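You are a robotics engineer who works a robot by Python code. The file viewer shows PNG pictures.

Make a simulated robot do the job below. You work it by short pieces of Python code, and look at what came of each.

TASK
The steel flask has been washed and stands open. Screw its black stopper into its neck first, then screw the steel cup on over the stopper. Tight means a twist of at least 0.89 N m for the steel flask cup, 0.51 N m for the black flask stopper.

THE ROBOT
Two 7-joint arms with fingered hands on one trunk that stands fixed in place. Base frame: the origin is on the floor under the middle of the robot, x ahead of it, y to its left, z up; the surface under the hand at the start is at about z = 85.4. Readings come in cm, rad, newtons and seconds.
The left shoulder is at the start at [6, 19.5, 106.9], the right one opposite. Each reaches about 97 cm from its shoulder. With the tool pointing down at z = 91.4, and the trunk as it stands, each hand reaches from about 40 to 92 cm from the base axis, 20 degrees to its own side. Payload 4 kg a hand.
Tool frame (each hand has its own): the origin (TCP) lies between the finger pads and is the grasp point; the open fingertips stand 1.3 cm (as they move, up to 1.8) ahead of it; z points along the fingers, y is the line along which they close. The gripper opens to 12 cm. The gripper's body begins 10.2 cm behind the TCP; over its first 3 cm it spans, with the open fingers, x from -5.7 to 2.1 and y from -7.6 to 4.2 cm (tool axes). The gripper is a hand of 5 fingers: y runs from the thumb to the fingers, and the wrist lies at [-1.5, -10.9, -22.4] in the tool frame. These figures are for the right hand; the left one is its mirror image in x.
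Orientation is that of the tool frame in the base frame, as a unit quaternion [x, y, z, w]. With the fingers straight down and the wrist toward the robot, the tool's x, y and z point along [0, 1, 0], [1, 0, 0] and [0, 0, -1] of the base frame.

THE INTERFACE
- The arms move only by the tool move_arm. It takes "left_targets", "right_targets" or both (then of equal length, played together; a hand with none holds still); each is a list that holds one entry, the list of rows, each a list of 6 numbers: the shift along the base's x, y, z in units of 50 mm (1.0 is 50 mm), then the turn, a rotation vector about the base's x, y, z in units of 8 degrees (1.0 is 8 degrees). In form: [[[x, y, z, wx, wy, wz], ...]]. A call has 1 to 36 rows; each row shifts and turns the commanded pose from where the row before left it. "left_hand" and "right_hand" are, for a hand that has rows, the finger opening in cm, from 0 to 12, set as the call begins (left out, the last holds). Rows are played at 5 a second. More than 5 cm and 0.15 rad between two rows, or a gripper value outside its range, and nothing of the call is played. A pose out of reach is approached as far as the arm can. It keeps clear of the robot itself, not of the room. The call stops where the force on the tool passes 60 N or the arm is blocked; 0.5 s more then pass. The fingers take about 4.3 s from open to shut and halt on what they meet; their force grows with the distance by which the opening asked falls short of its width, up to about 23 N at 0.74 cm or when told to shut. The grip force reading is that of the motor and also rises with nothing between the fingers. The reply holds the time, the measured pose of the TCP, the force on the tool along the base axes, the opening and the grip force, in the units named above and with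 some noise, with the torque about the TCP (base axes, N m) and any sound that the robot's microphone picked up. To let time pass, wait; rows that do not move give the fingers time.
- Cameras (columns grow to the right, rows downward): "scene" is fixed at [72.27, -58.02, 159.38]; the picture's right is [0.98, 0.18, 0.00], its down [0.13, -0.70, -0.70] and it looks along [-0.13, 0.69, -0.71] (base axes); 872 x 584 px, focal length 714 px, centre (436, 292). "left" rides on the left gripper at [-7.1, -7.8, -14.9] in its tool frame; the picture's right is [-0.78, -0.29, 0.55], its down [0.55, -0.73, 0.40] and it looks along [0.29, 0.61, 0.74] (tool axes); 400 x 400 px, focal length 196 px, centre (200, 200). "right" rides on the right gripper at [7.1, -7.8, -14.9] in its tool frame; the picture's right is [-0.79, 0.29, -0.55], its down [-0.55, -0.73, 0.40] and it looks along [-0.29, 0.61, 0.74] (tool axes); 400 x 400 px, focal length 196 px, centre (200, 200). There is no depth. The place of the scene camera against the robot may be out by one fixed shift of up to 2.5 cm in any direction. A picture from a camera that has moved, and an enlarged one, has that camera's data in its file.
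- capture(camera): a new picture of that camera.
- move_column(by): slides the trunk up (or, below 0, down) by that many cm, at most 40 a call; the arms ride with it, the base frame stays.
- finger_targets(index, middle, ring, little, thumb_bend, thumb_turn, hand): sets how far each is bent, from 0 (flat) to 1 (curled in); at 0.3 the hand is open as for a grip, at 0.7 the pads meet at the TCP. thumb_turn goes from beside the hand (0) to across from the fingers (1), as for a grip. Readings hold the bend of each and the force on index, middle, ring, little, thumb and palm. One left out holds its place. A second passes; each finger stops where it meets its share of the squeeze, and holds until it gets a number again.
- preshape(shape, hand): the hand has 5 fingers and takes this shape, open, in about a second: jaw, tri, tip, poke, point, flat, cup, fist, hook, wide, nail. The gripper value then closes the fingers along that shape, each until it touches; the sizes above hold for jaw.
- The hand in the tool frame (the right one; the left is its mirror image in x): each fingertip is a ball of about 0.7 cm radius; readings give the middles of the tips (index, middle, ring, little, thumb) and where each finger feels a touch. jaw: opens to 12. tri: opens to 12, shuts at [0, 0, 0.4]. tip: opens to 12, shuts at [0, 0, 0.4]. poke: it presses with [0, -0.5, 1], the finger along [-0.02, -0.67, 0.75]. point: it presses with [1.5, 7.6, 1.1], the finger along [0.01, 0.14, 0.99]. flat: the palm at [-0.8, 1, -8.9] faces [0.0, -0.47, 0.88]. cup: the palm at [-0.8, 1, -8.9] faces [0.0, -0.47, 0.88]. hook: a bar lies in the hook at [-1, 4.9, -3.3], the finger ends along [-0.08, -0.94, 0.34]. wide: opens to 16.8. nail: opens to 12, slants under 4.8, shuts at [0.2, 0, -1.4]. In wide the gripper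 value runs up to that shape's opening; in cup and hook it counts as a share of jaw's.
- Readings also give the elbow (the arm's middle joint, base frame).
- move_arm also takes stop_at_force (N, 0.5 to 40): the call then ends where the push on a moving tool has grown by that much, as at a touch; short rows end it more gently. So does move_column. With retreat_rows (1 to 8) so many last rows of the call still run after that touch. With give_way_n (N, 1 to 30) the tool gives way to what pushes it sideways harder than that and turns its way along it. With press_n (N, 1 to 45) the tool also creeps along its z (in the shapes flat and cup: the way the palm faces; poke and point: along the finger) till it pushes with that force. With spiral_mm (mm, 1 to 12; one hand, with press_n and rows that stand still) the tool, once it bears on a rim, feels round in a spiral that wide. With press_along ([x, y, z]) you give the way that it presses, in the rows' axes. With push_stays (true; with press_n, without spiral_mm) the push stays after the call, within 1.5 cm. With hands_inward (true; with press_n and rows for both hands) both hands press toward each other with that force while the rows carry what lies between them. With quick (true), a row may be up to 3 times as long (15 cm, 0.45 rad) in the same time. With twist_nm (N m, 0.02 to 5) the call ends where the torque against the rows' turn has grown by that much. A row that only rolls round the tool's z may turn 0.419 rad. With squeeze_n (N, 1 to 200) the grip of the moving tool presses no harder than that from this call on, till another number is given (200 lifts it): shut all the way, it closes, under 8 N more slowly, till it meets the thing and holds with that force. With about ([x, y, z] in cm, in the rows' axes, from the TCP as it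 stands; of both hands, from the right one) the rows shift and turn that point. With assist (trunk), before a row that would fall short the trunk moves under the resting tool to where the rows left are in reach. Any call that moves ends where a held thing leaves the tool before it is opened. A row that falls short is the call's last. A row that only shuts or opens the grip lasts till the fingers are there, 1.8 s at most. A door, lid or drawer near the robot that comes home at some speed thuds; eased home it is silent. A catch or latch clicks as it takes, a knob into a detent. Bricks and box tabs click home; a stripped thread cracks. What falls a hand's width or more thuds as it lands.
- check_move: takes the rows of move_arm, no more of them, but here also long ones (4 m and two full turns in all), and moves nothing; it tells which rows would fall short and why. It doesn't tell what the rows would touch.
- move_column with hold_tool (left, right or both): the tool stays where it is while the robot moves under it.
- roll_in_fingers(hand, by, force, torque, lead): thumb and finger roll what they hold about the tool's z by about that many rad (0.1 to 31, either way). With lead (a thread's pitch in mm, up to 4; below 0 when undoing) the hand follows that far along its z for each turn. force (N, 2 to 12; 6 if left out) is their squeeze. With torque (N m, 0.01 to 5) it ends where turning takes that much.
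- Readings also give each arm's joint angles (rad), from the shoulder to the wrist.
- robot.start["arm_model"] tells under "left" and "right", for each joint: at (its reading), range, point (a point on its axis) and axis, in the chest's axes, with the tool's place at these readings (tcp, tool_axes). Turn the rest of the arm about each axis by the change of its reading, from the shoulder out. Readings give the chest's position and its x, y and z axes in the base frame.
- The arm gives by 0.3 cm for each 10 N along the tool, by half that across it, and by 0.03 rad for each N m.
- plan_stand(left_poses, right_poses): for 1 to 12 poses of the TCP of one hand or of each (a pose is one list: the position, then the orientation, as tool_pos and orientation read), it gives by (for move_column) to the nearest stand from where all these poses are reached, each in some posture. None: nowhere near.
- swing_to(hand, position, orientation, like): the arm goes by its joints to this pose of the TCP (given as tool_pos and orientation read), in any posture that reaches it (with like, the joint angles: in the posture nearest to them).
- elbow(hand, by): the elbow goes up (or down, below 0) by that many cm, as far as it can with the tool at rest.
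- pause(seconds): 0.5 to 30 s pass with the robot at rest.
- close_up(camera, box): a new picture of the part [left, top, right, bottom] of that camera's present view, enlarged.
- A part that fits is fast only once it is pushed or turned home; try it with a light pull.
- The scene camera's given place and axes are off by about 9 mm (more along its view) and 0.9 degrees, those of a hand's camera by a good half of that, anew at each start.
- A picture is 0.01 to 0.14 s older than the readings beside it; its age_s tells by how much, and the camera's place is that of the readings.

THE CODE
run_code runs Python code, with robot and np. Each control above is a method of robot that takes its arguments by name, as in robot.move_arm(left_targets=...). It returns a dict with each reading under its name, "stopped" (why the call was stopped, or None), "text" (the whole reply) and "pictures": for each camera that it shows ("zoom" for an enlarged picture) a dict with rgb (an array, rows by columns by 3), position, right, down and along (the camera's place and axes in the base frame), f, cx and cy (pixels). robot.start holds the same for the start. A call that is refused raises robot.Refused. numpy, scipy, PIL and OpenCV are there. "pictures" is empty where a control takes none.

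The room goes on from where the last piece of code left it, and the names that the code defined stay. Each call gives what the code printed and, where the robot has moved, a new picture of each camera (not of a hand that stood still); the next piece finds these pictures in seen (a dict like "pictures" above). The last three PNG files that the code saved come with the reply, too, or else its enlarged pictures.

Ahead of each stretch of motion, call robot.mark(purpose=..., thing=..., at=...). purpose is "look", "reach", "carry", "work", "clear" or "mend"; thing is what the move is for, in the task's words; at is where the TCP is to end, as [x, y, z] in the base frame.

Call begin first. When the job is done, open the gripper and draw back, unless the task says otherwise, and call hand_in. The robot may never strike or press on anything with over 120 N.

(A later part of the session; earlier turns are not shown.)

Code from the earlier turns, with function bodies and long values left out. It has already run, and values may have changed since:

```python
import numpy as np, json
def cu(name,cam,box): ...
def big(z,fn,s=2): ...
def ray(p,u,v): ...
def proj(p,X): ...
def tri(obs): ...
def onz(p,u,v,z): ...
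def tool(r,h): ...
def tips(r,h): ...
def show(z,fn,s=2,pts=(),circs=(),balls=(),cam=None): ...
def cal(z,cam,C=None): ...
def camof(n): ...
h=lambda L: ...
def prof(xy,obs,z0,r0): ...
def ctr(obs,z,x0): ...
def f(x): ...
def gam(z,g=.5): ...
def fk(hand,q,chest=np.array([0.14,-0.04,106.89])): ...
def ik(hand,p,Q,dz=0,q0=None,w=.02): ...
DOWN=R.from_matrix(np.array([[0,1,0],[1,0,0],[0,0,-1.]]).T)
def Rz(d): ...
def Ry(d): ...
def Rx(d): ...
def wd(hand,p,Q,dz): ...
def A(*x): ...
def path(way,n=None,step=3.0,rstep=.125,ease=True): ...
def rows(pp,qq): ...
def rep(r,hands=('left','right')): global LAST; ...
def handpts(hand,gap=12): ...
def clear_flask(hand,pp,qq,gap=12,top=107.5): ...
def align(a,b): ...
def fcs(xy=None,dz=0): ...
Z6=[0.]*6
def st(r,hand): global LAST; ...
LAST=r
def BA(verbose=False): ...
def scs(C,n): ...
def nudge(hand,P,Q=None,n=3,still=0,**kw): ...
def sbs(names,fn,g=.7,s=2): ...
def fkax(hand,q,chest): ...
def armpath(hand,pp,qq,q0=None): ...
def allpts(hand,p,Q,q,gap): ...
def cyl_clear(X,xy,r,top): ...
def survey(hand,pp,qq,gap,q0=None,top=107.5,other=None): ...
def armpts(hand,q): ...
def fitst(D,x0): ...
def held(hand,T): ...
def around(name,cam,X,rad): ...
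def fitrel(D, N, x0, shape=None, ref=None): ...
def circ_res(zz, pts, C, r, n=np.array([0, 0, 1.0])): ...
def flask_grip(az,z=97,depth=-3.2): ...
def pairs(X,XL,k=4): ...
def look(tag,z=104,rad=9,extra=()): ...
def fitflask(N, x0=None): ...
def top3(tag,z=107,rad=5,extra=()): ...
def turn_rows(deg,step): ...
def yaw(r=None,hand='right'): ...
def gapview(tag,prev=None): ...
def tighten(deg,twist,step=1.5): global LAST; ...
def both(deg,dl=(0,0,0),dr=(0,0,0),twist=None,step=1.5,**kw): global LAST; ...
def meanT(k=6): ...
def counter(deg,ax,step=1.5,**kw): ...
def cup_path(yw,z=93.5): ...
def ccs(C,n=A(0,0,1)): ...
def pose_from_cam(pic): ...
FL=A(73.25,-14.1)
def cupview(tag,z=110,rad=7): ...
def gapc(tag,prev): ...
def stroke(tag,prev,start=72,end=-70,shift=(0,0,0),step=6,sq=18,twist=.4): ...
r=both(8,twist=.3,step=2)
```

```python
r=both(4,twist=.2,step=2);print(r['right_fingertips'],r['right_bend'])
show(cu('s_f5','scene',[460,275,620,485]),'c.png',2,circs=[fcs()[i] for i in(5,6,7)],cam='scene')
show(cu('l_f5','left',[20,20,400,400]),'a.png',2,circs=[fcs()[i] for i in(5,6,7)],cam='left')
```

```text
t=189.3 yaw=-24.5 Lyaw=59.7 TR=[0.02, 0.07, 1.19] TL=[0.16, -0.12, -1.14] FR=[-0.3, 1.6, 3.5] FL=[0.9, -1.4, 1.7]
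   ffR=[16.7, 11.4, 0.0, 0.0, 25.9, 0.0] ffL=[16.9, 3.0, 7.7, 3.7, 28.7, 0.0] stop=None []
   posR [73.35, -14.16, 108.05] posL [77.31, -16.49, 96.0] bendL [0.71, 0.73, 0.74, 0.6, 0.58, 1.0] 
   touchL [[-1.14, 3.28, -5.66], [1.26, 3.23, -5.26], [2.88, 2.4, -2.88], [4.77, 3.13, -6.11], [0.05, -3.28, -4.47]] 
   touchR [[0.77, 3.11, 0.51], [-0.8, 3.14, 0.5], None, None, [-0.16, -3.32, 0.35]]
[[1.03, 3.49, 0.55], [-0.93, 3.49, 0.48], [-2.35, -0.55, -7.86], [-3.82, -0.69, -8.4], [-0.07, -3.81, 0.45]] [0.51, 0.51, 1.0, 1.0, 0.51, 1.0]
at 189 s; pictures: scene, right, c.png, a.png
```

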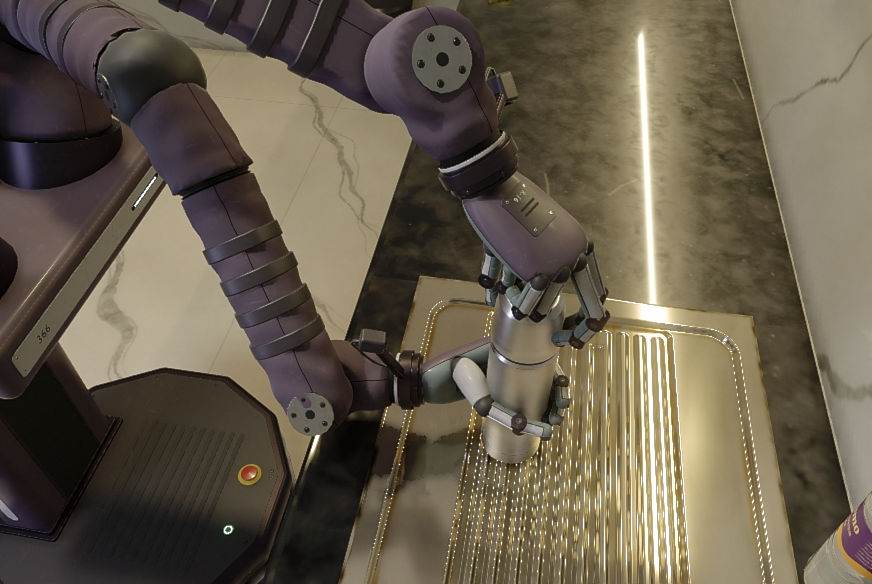

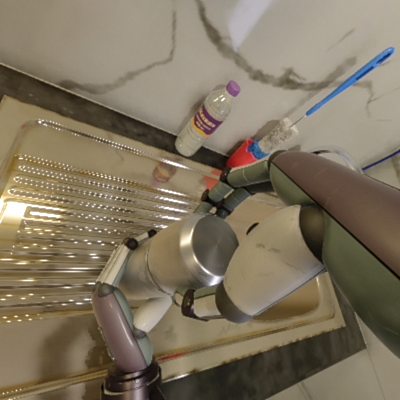

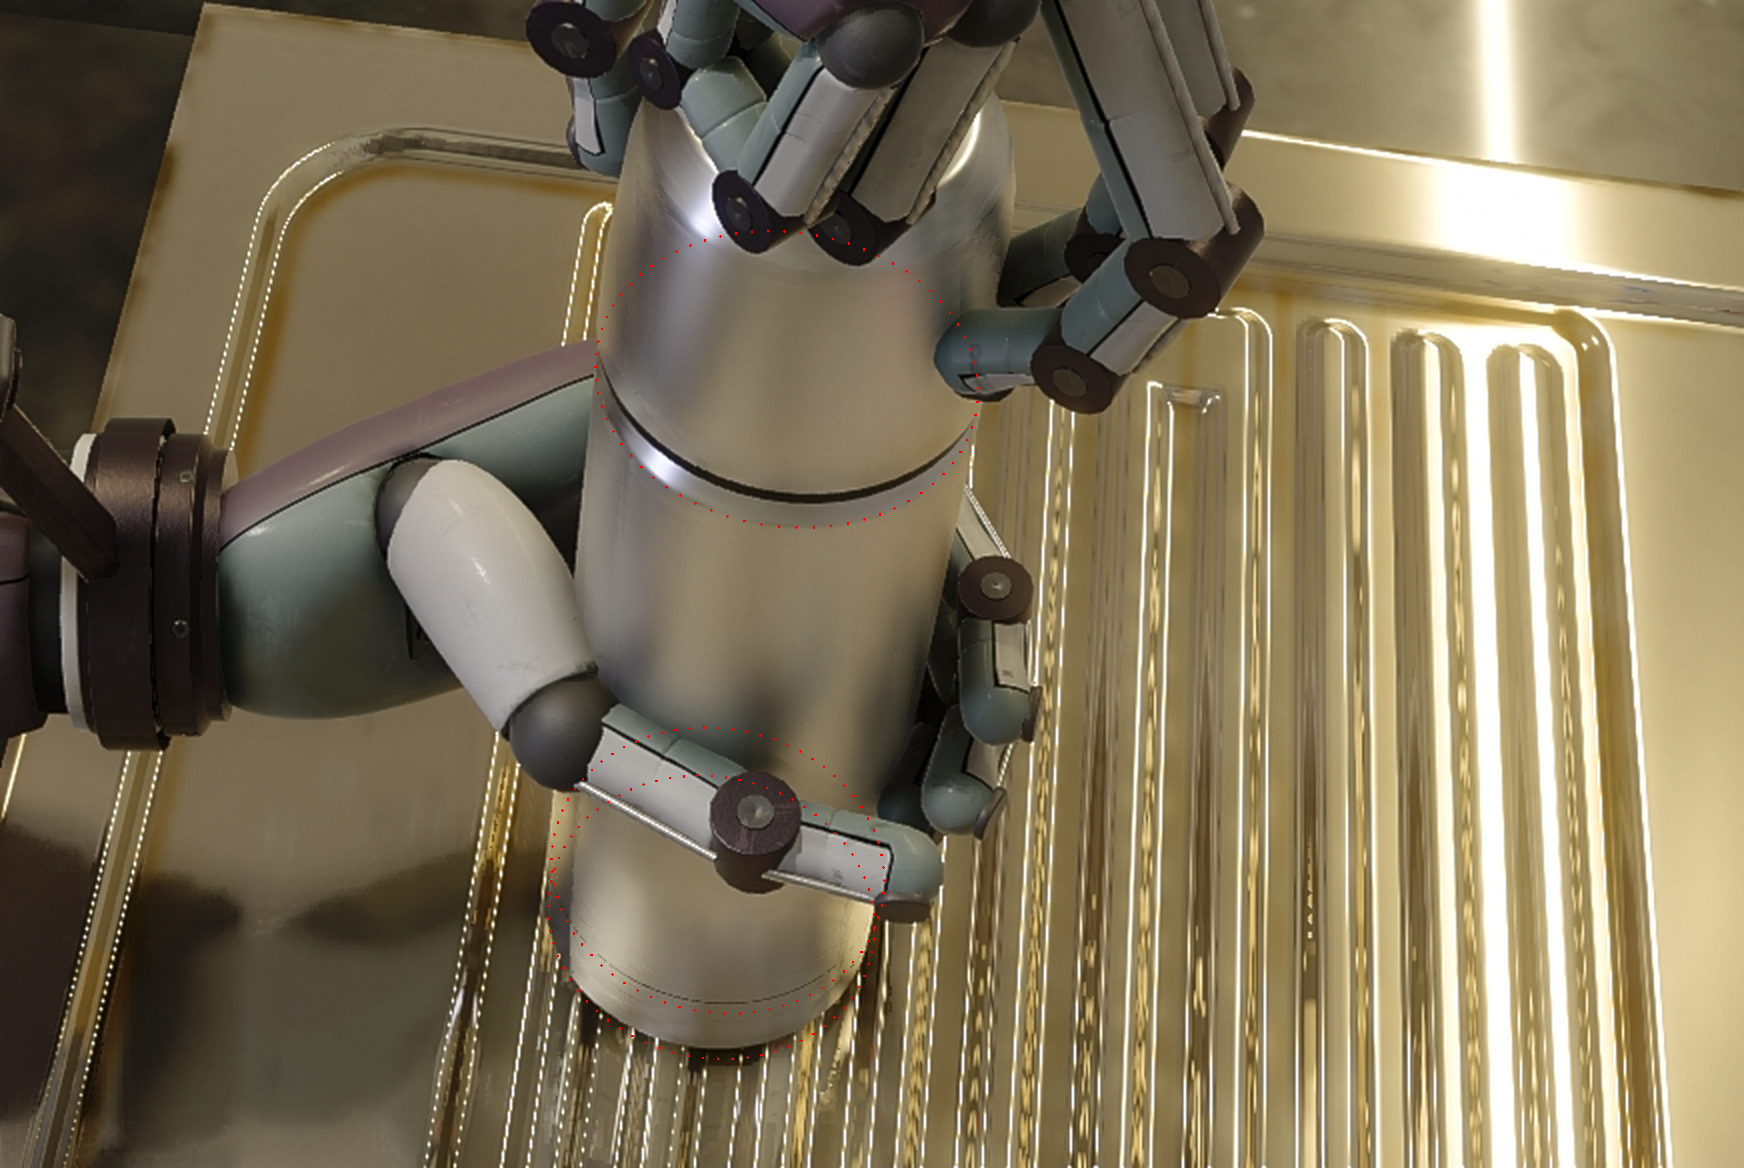

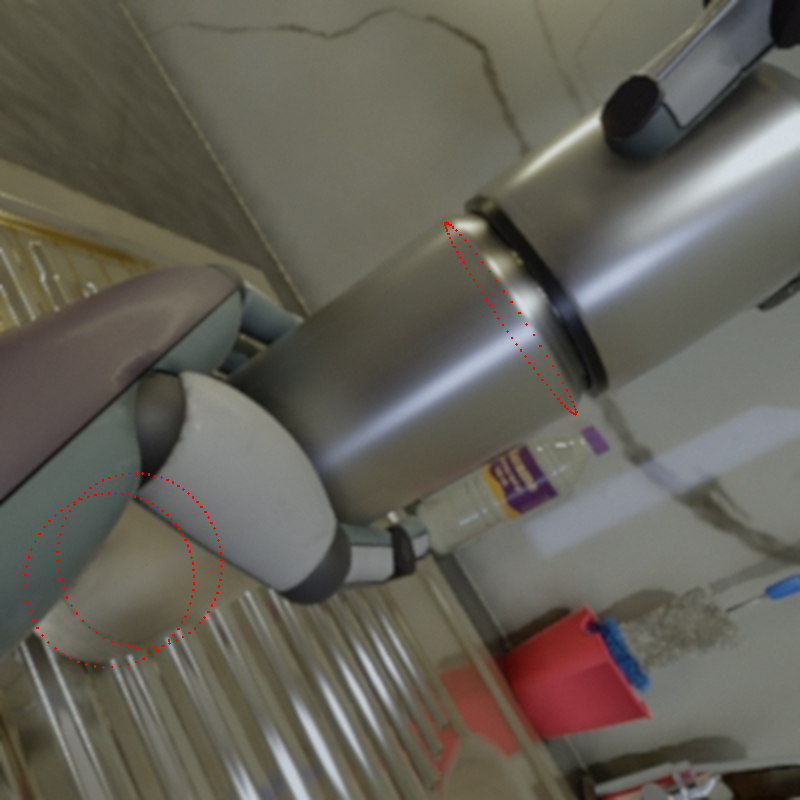

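```python
p,q=tool(LAST,'right');PE=A(60,-27,121)
pp,qq=path([(p,q),(p+A(0,0,5.5),Rz(-20)*DOWN),(PE,DOWN)],n=13)
c=robot.check_move(right_targets=rows(pp,qq))['text'];assert c.startswith('every'),c
print(clear_flask('right',pp,qq,10,110.5))
robot.mark(purpose="clear",thing="steel flask cup",at=list(PE))
r=robot.move_arm(right_targets=[[Z6]*3+rows(pp,qq)[0]],right_hand=12);st(r,'right');st(r,'left')
show(cu('s_f6','scene',[460,265,620,485]),'c.png',2,circs=[fcs()[i] for i in(5,6,7)]+ccs(A(FL[0],FL[1],110.45)),cam='scene')
show(around('r_f6','right',A(FL[0],FL[1],99),16),'b.png',2,circs=[fcs()[i] for i in(5,7)]+ccs(A(FL[0],FL[1],110.45)),cam='right')
```

```text
[ 0.6  0.9  1.2  2.1  3.1  4.   5.1  6.1  7.2  8.4 10.1 11.8 13.  13.7]
t=194.2 stop=None right pos=[ 59.94 -26.99 120.76] z=[ 0.006  0.003 -1.   ] yaw=-2.1
   F [-0.1, -0.1, 0.4] mean None T [-0.01, 0.03, 0.0] gap 11.24 ff [0.0, 0.1, 0.0, 0.0, 0.0, 0.0]
   > right joints allow a turn about the tool's z of: [2.443, -2.094]
t=194.2 stop=None left pos=[ 77.3  -16.33  96.02] z=[ 0.879 -0.475  0.044] yaw=61.7
   F [0.7, 1.1, 0.0] mean None T [-0.01, -0.05, -0.04] gap 2.21 ff [18.4, 3.3, 6.1, 2.8, 28.5, 0.0]
   > right joints allow a turn about the tool's z of: [2.443, -2.094]
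at 196 s; pictures: scene, right, c.png, b.png
```

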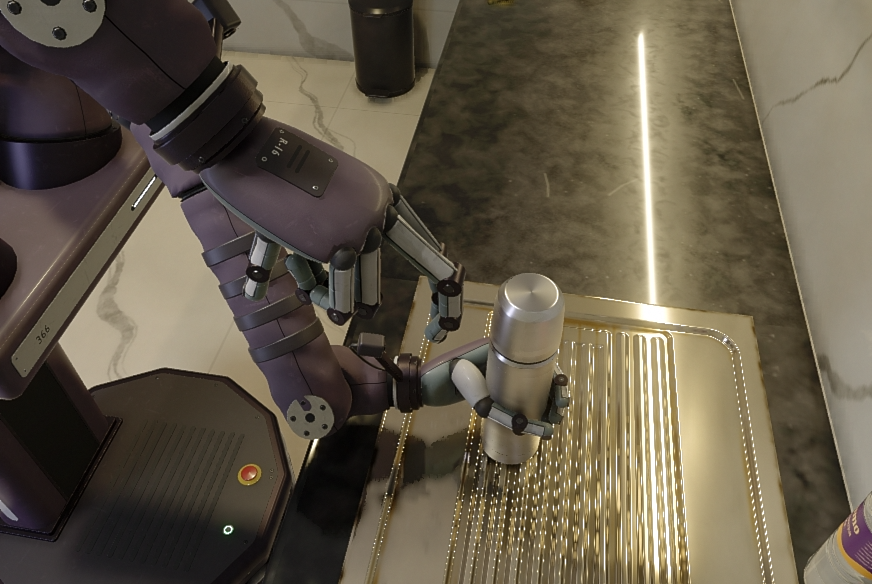

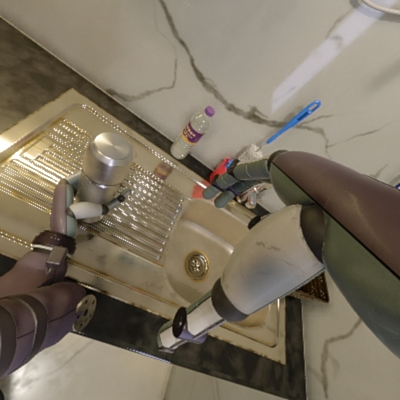

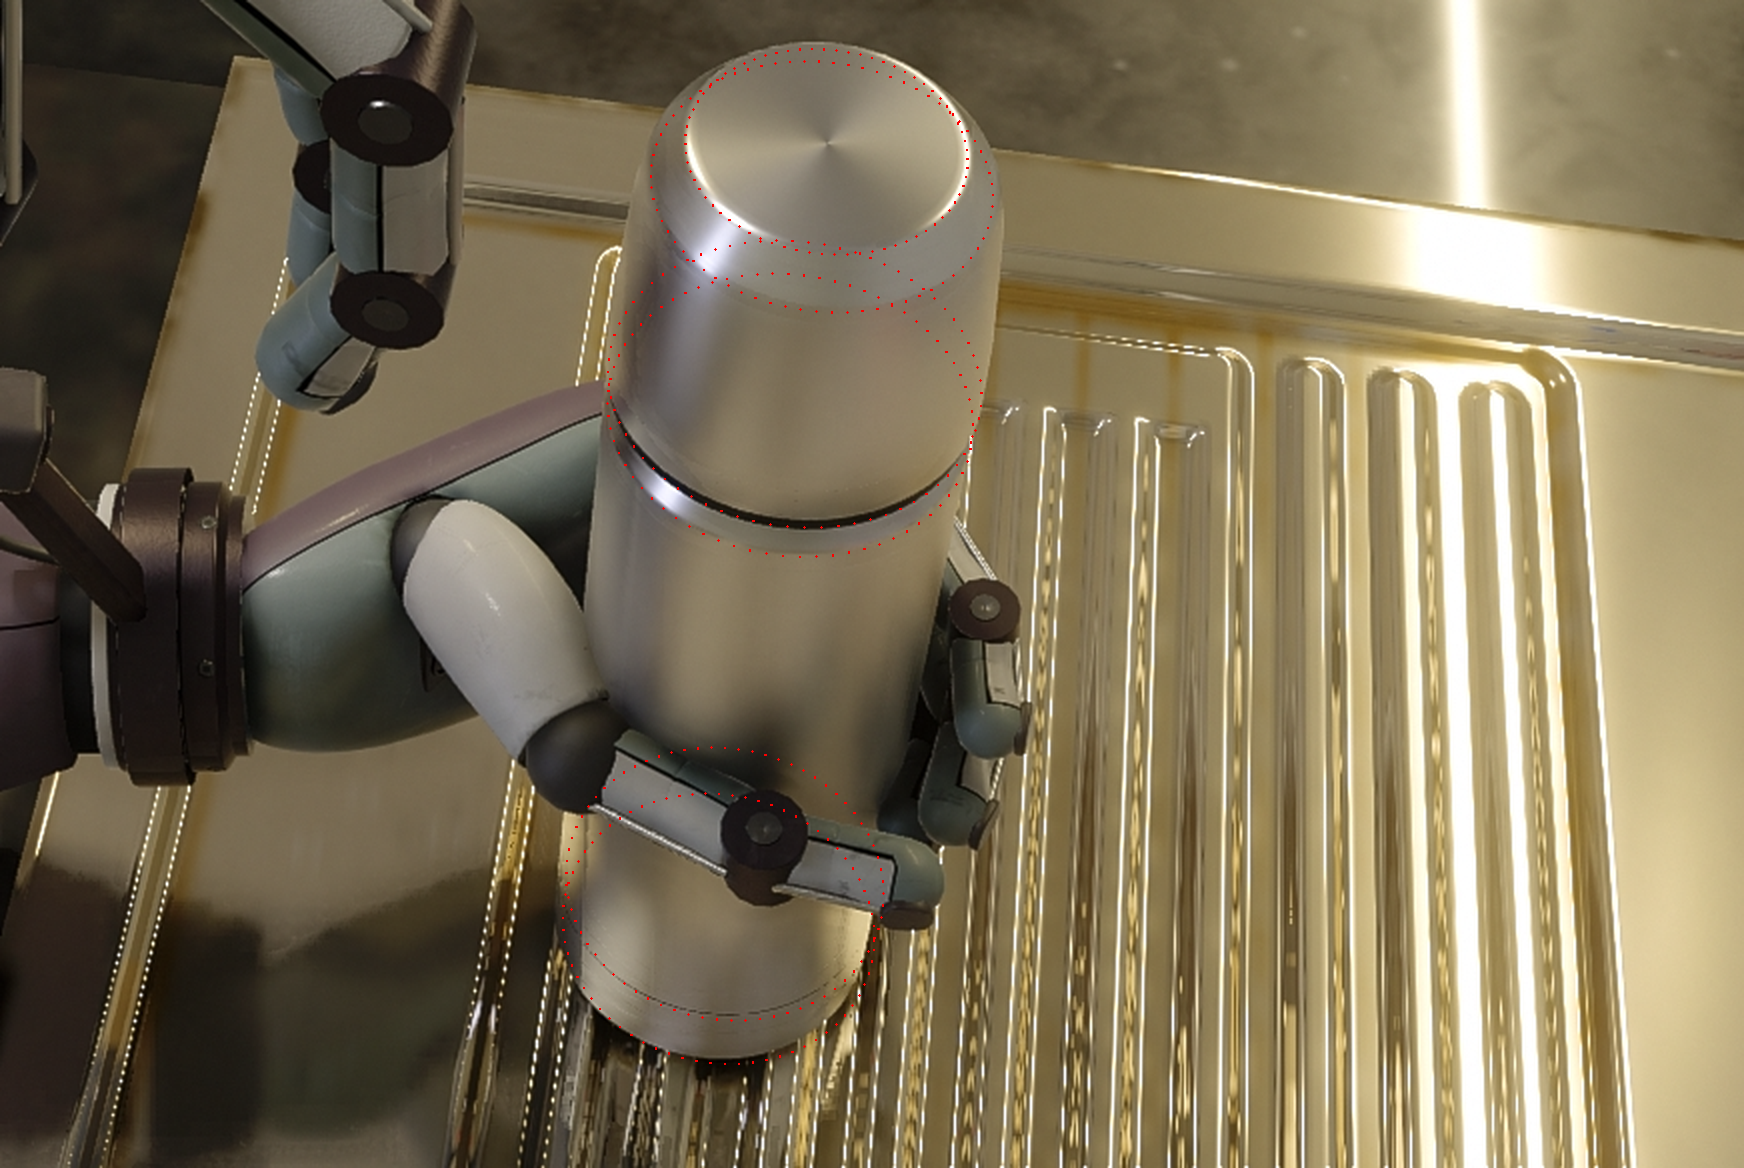

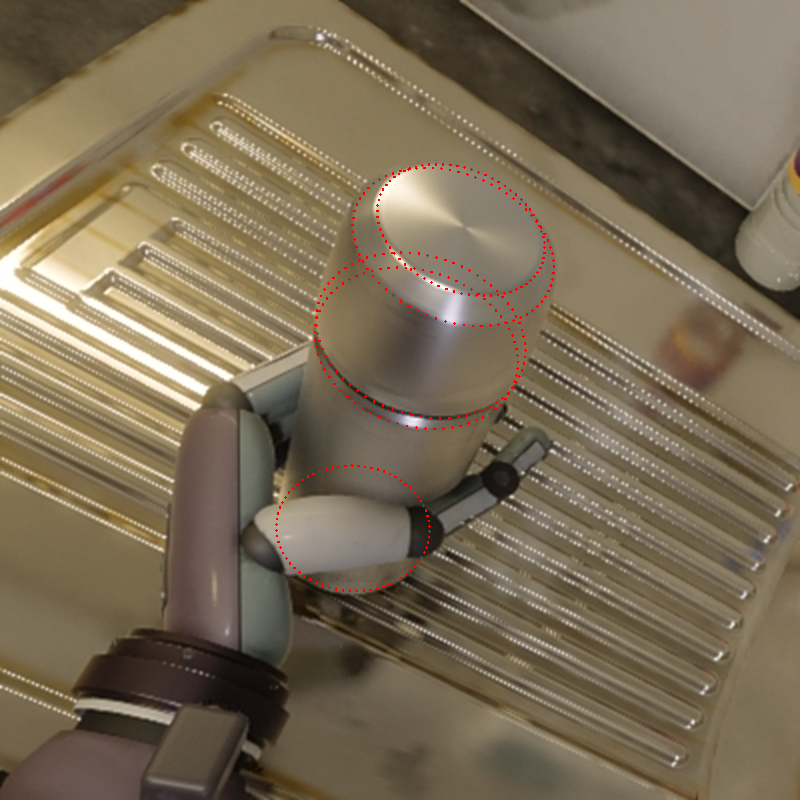

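```python
p,q=tool(LAST,'left');zt=q.apply([0,0,1]);zt[2]=0;zt/=np.linalg.norm(zt)
PE=p-zt*15+A(0,6,9)
robot.mark(purpose="clear",thing="steel flask",at=list(map(float,PE)))
r=robot.move_arm(left_targets=[[Z6]*9],left_hand=12);st(r,'left');print(r['left_fingertips'],r.get('left_touch'))
ft=np.array(r['left_fingertips'])
if max(r['left_finger forces'])<.4 and ft[:4,1].min()>5 and ft[4,1]<-5:
    p,q=tool(LAST,'left')
    pp,qq=path([(p,q),(p-zt*9+A(0,0,1.5),q),(PE,Rz(-12)*q)],n=14)
    survey('left',pp,qq,12,top=110.5,other=allpts('right',*tool(LAST,'right'),LAST['right_joint angles'],12))
    c=robot.check_move(left_targets=rows(pp,qq))['text'];assert c.startswith('every'),c
    r=robot.move_arm(left_targets=rows(pp,qq));st(r,'left')
show(cu('s_f7','scene',[460,265,620,485]),'c.png',1,circs=[fcs()[i] for i in(5,7)]+ccs(A(FL[0],FL[1],110.45))[:1],cam='scene')
show(around('l_f7','left',A(FL[0],FL[1],101),13),'b.png',2)
```

```text
t=200.6 stop=None left pos=[ 77.3  -16.34  96.01] z=[ 0.879 -0.475  0.042] yaw=61.7
   F [0.7, 0.7, -0.9] mean [-0.06, 0.08, 0.2] T [0.02, -0.02, 0.03] gap 11.13 ff [0.1, 0.0, 0.0, 0.0, 0.1, 0.0]
   > left joints allow a turn about the tool's z of: [4.887, -5.061]
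[[-0.61, 6.54, 0.51], [1.08, 6.68, 0.37], [2.73, 6.73, 0.01], [4.25, 6.83, -1.78], [0.11, -6.69, 0.19]] None
left flask [0.1 0.8 1.9 1.9 1.8 2.4 3.3 4.1 5.  6.  7.  8.1 9.  9.5 9.8]
left cup [ 2.8  2.9  3.1  3.7  4.6  5.1  5.7  6.3  7.1  8.1  9.2 10.4 11.5 12.2 12.5]
left top [ 2.7  2.7  2.8  3.1  3.5  3.9  4.4  5.1  6.   7.   8.2  9.6 10.8 11.6 12. ]
left other [14.4 14.5 14.8 15.2 15.7 16.2 16.6 16.7 16.8 16.8 17.1 17.5 18.  18.4 18.6]
q end [-0.8   1.08 -0.34  2.06  0.55 -1.41  1.47]
t=204.7 stop=None left pos=[ 64.02  -3.18 104.97] z=[ 0.762 -0.647  0.044] yaw=49.7
   F [-0.8, 0.1, 0.1] mean None T [-0.02, 0.02, -0.01] gap 11.13 ff [0.1, 0.1, 0.0, 0.0, 0.0, 0.1]
   > left joints allow a turn about the tool's z of: [1.92, -6.283]
at 206 s; pictures: scene, left, c.png, b.png
```

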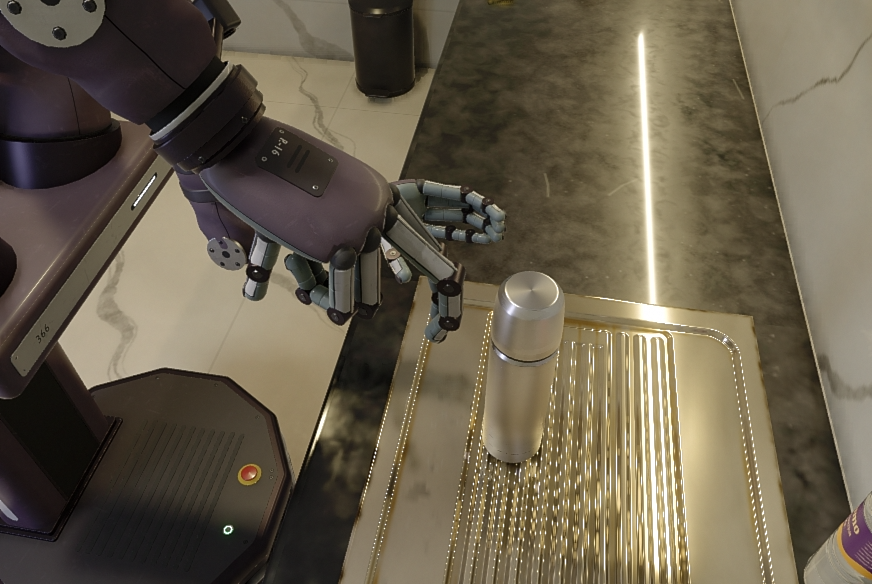

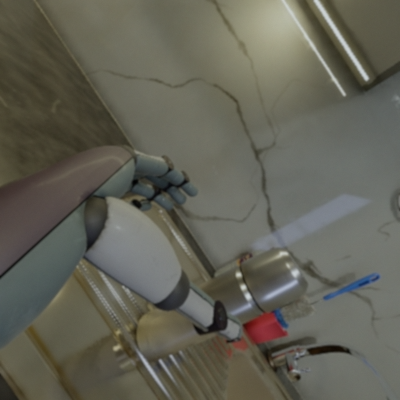

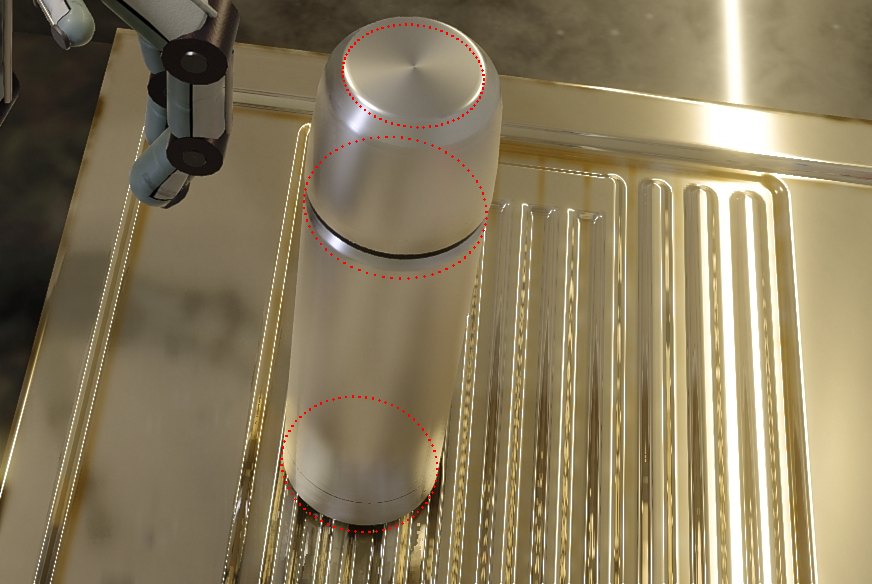

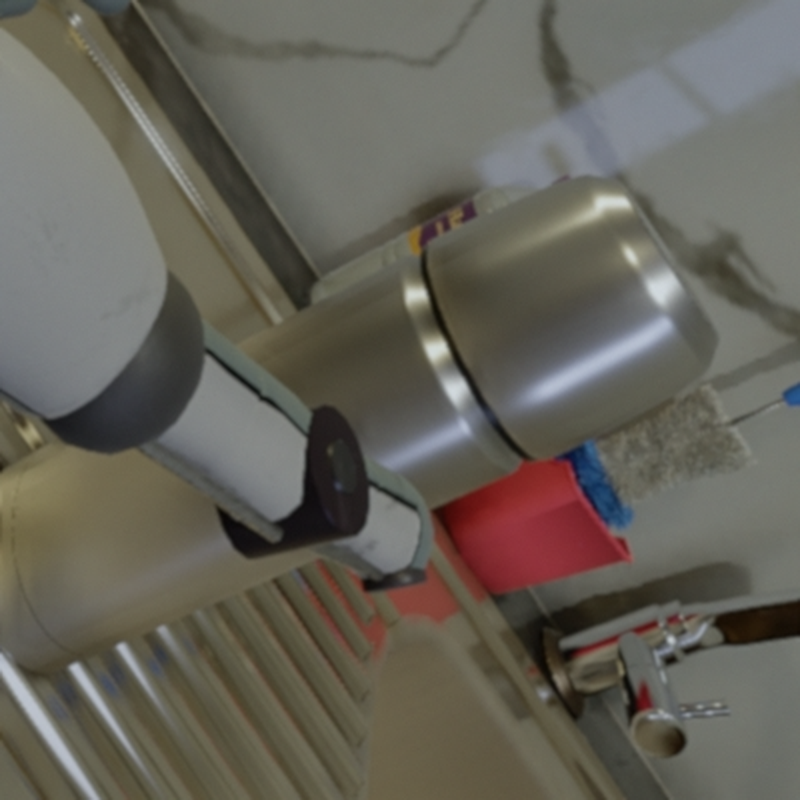

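Request:
hand_in()

```text
Handed in.
```

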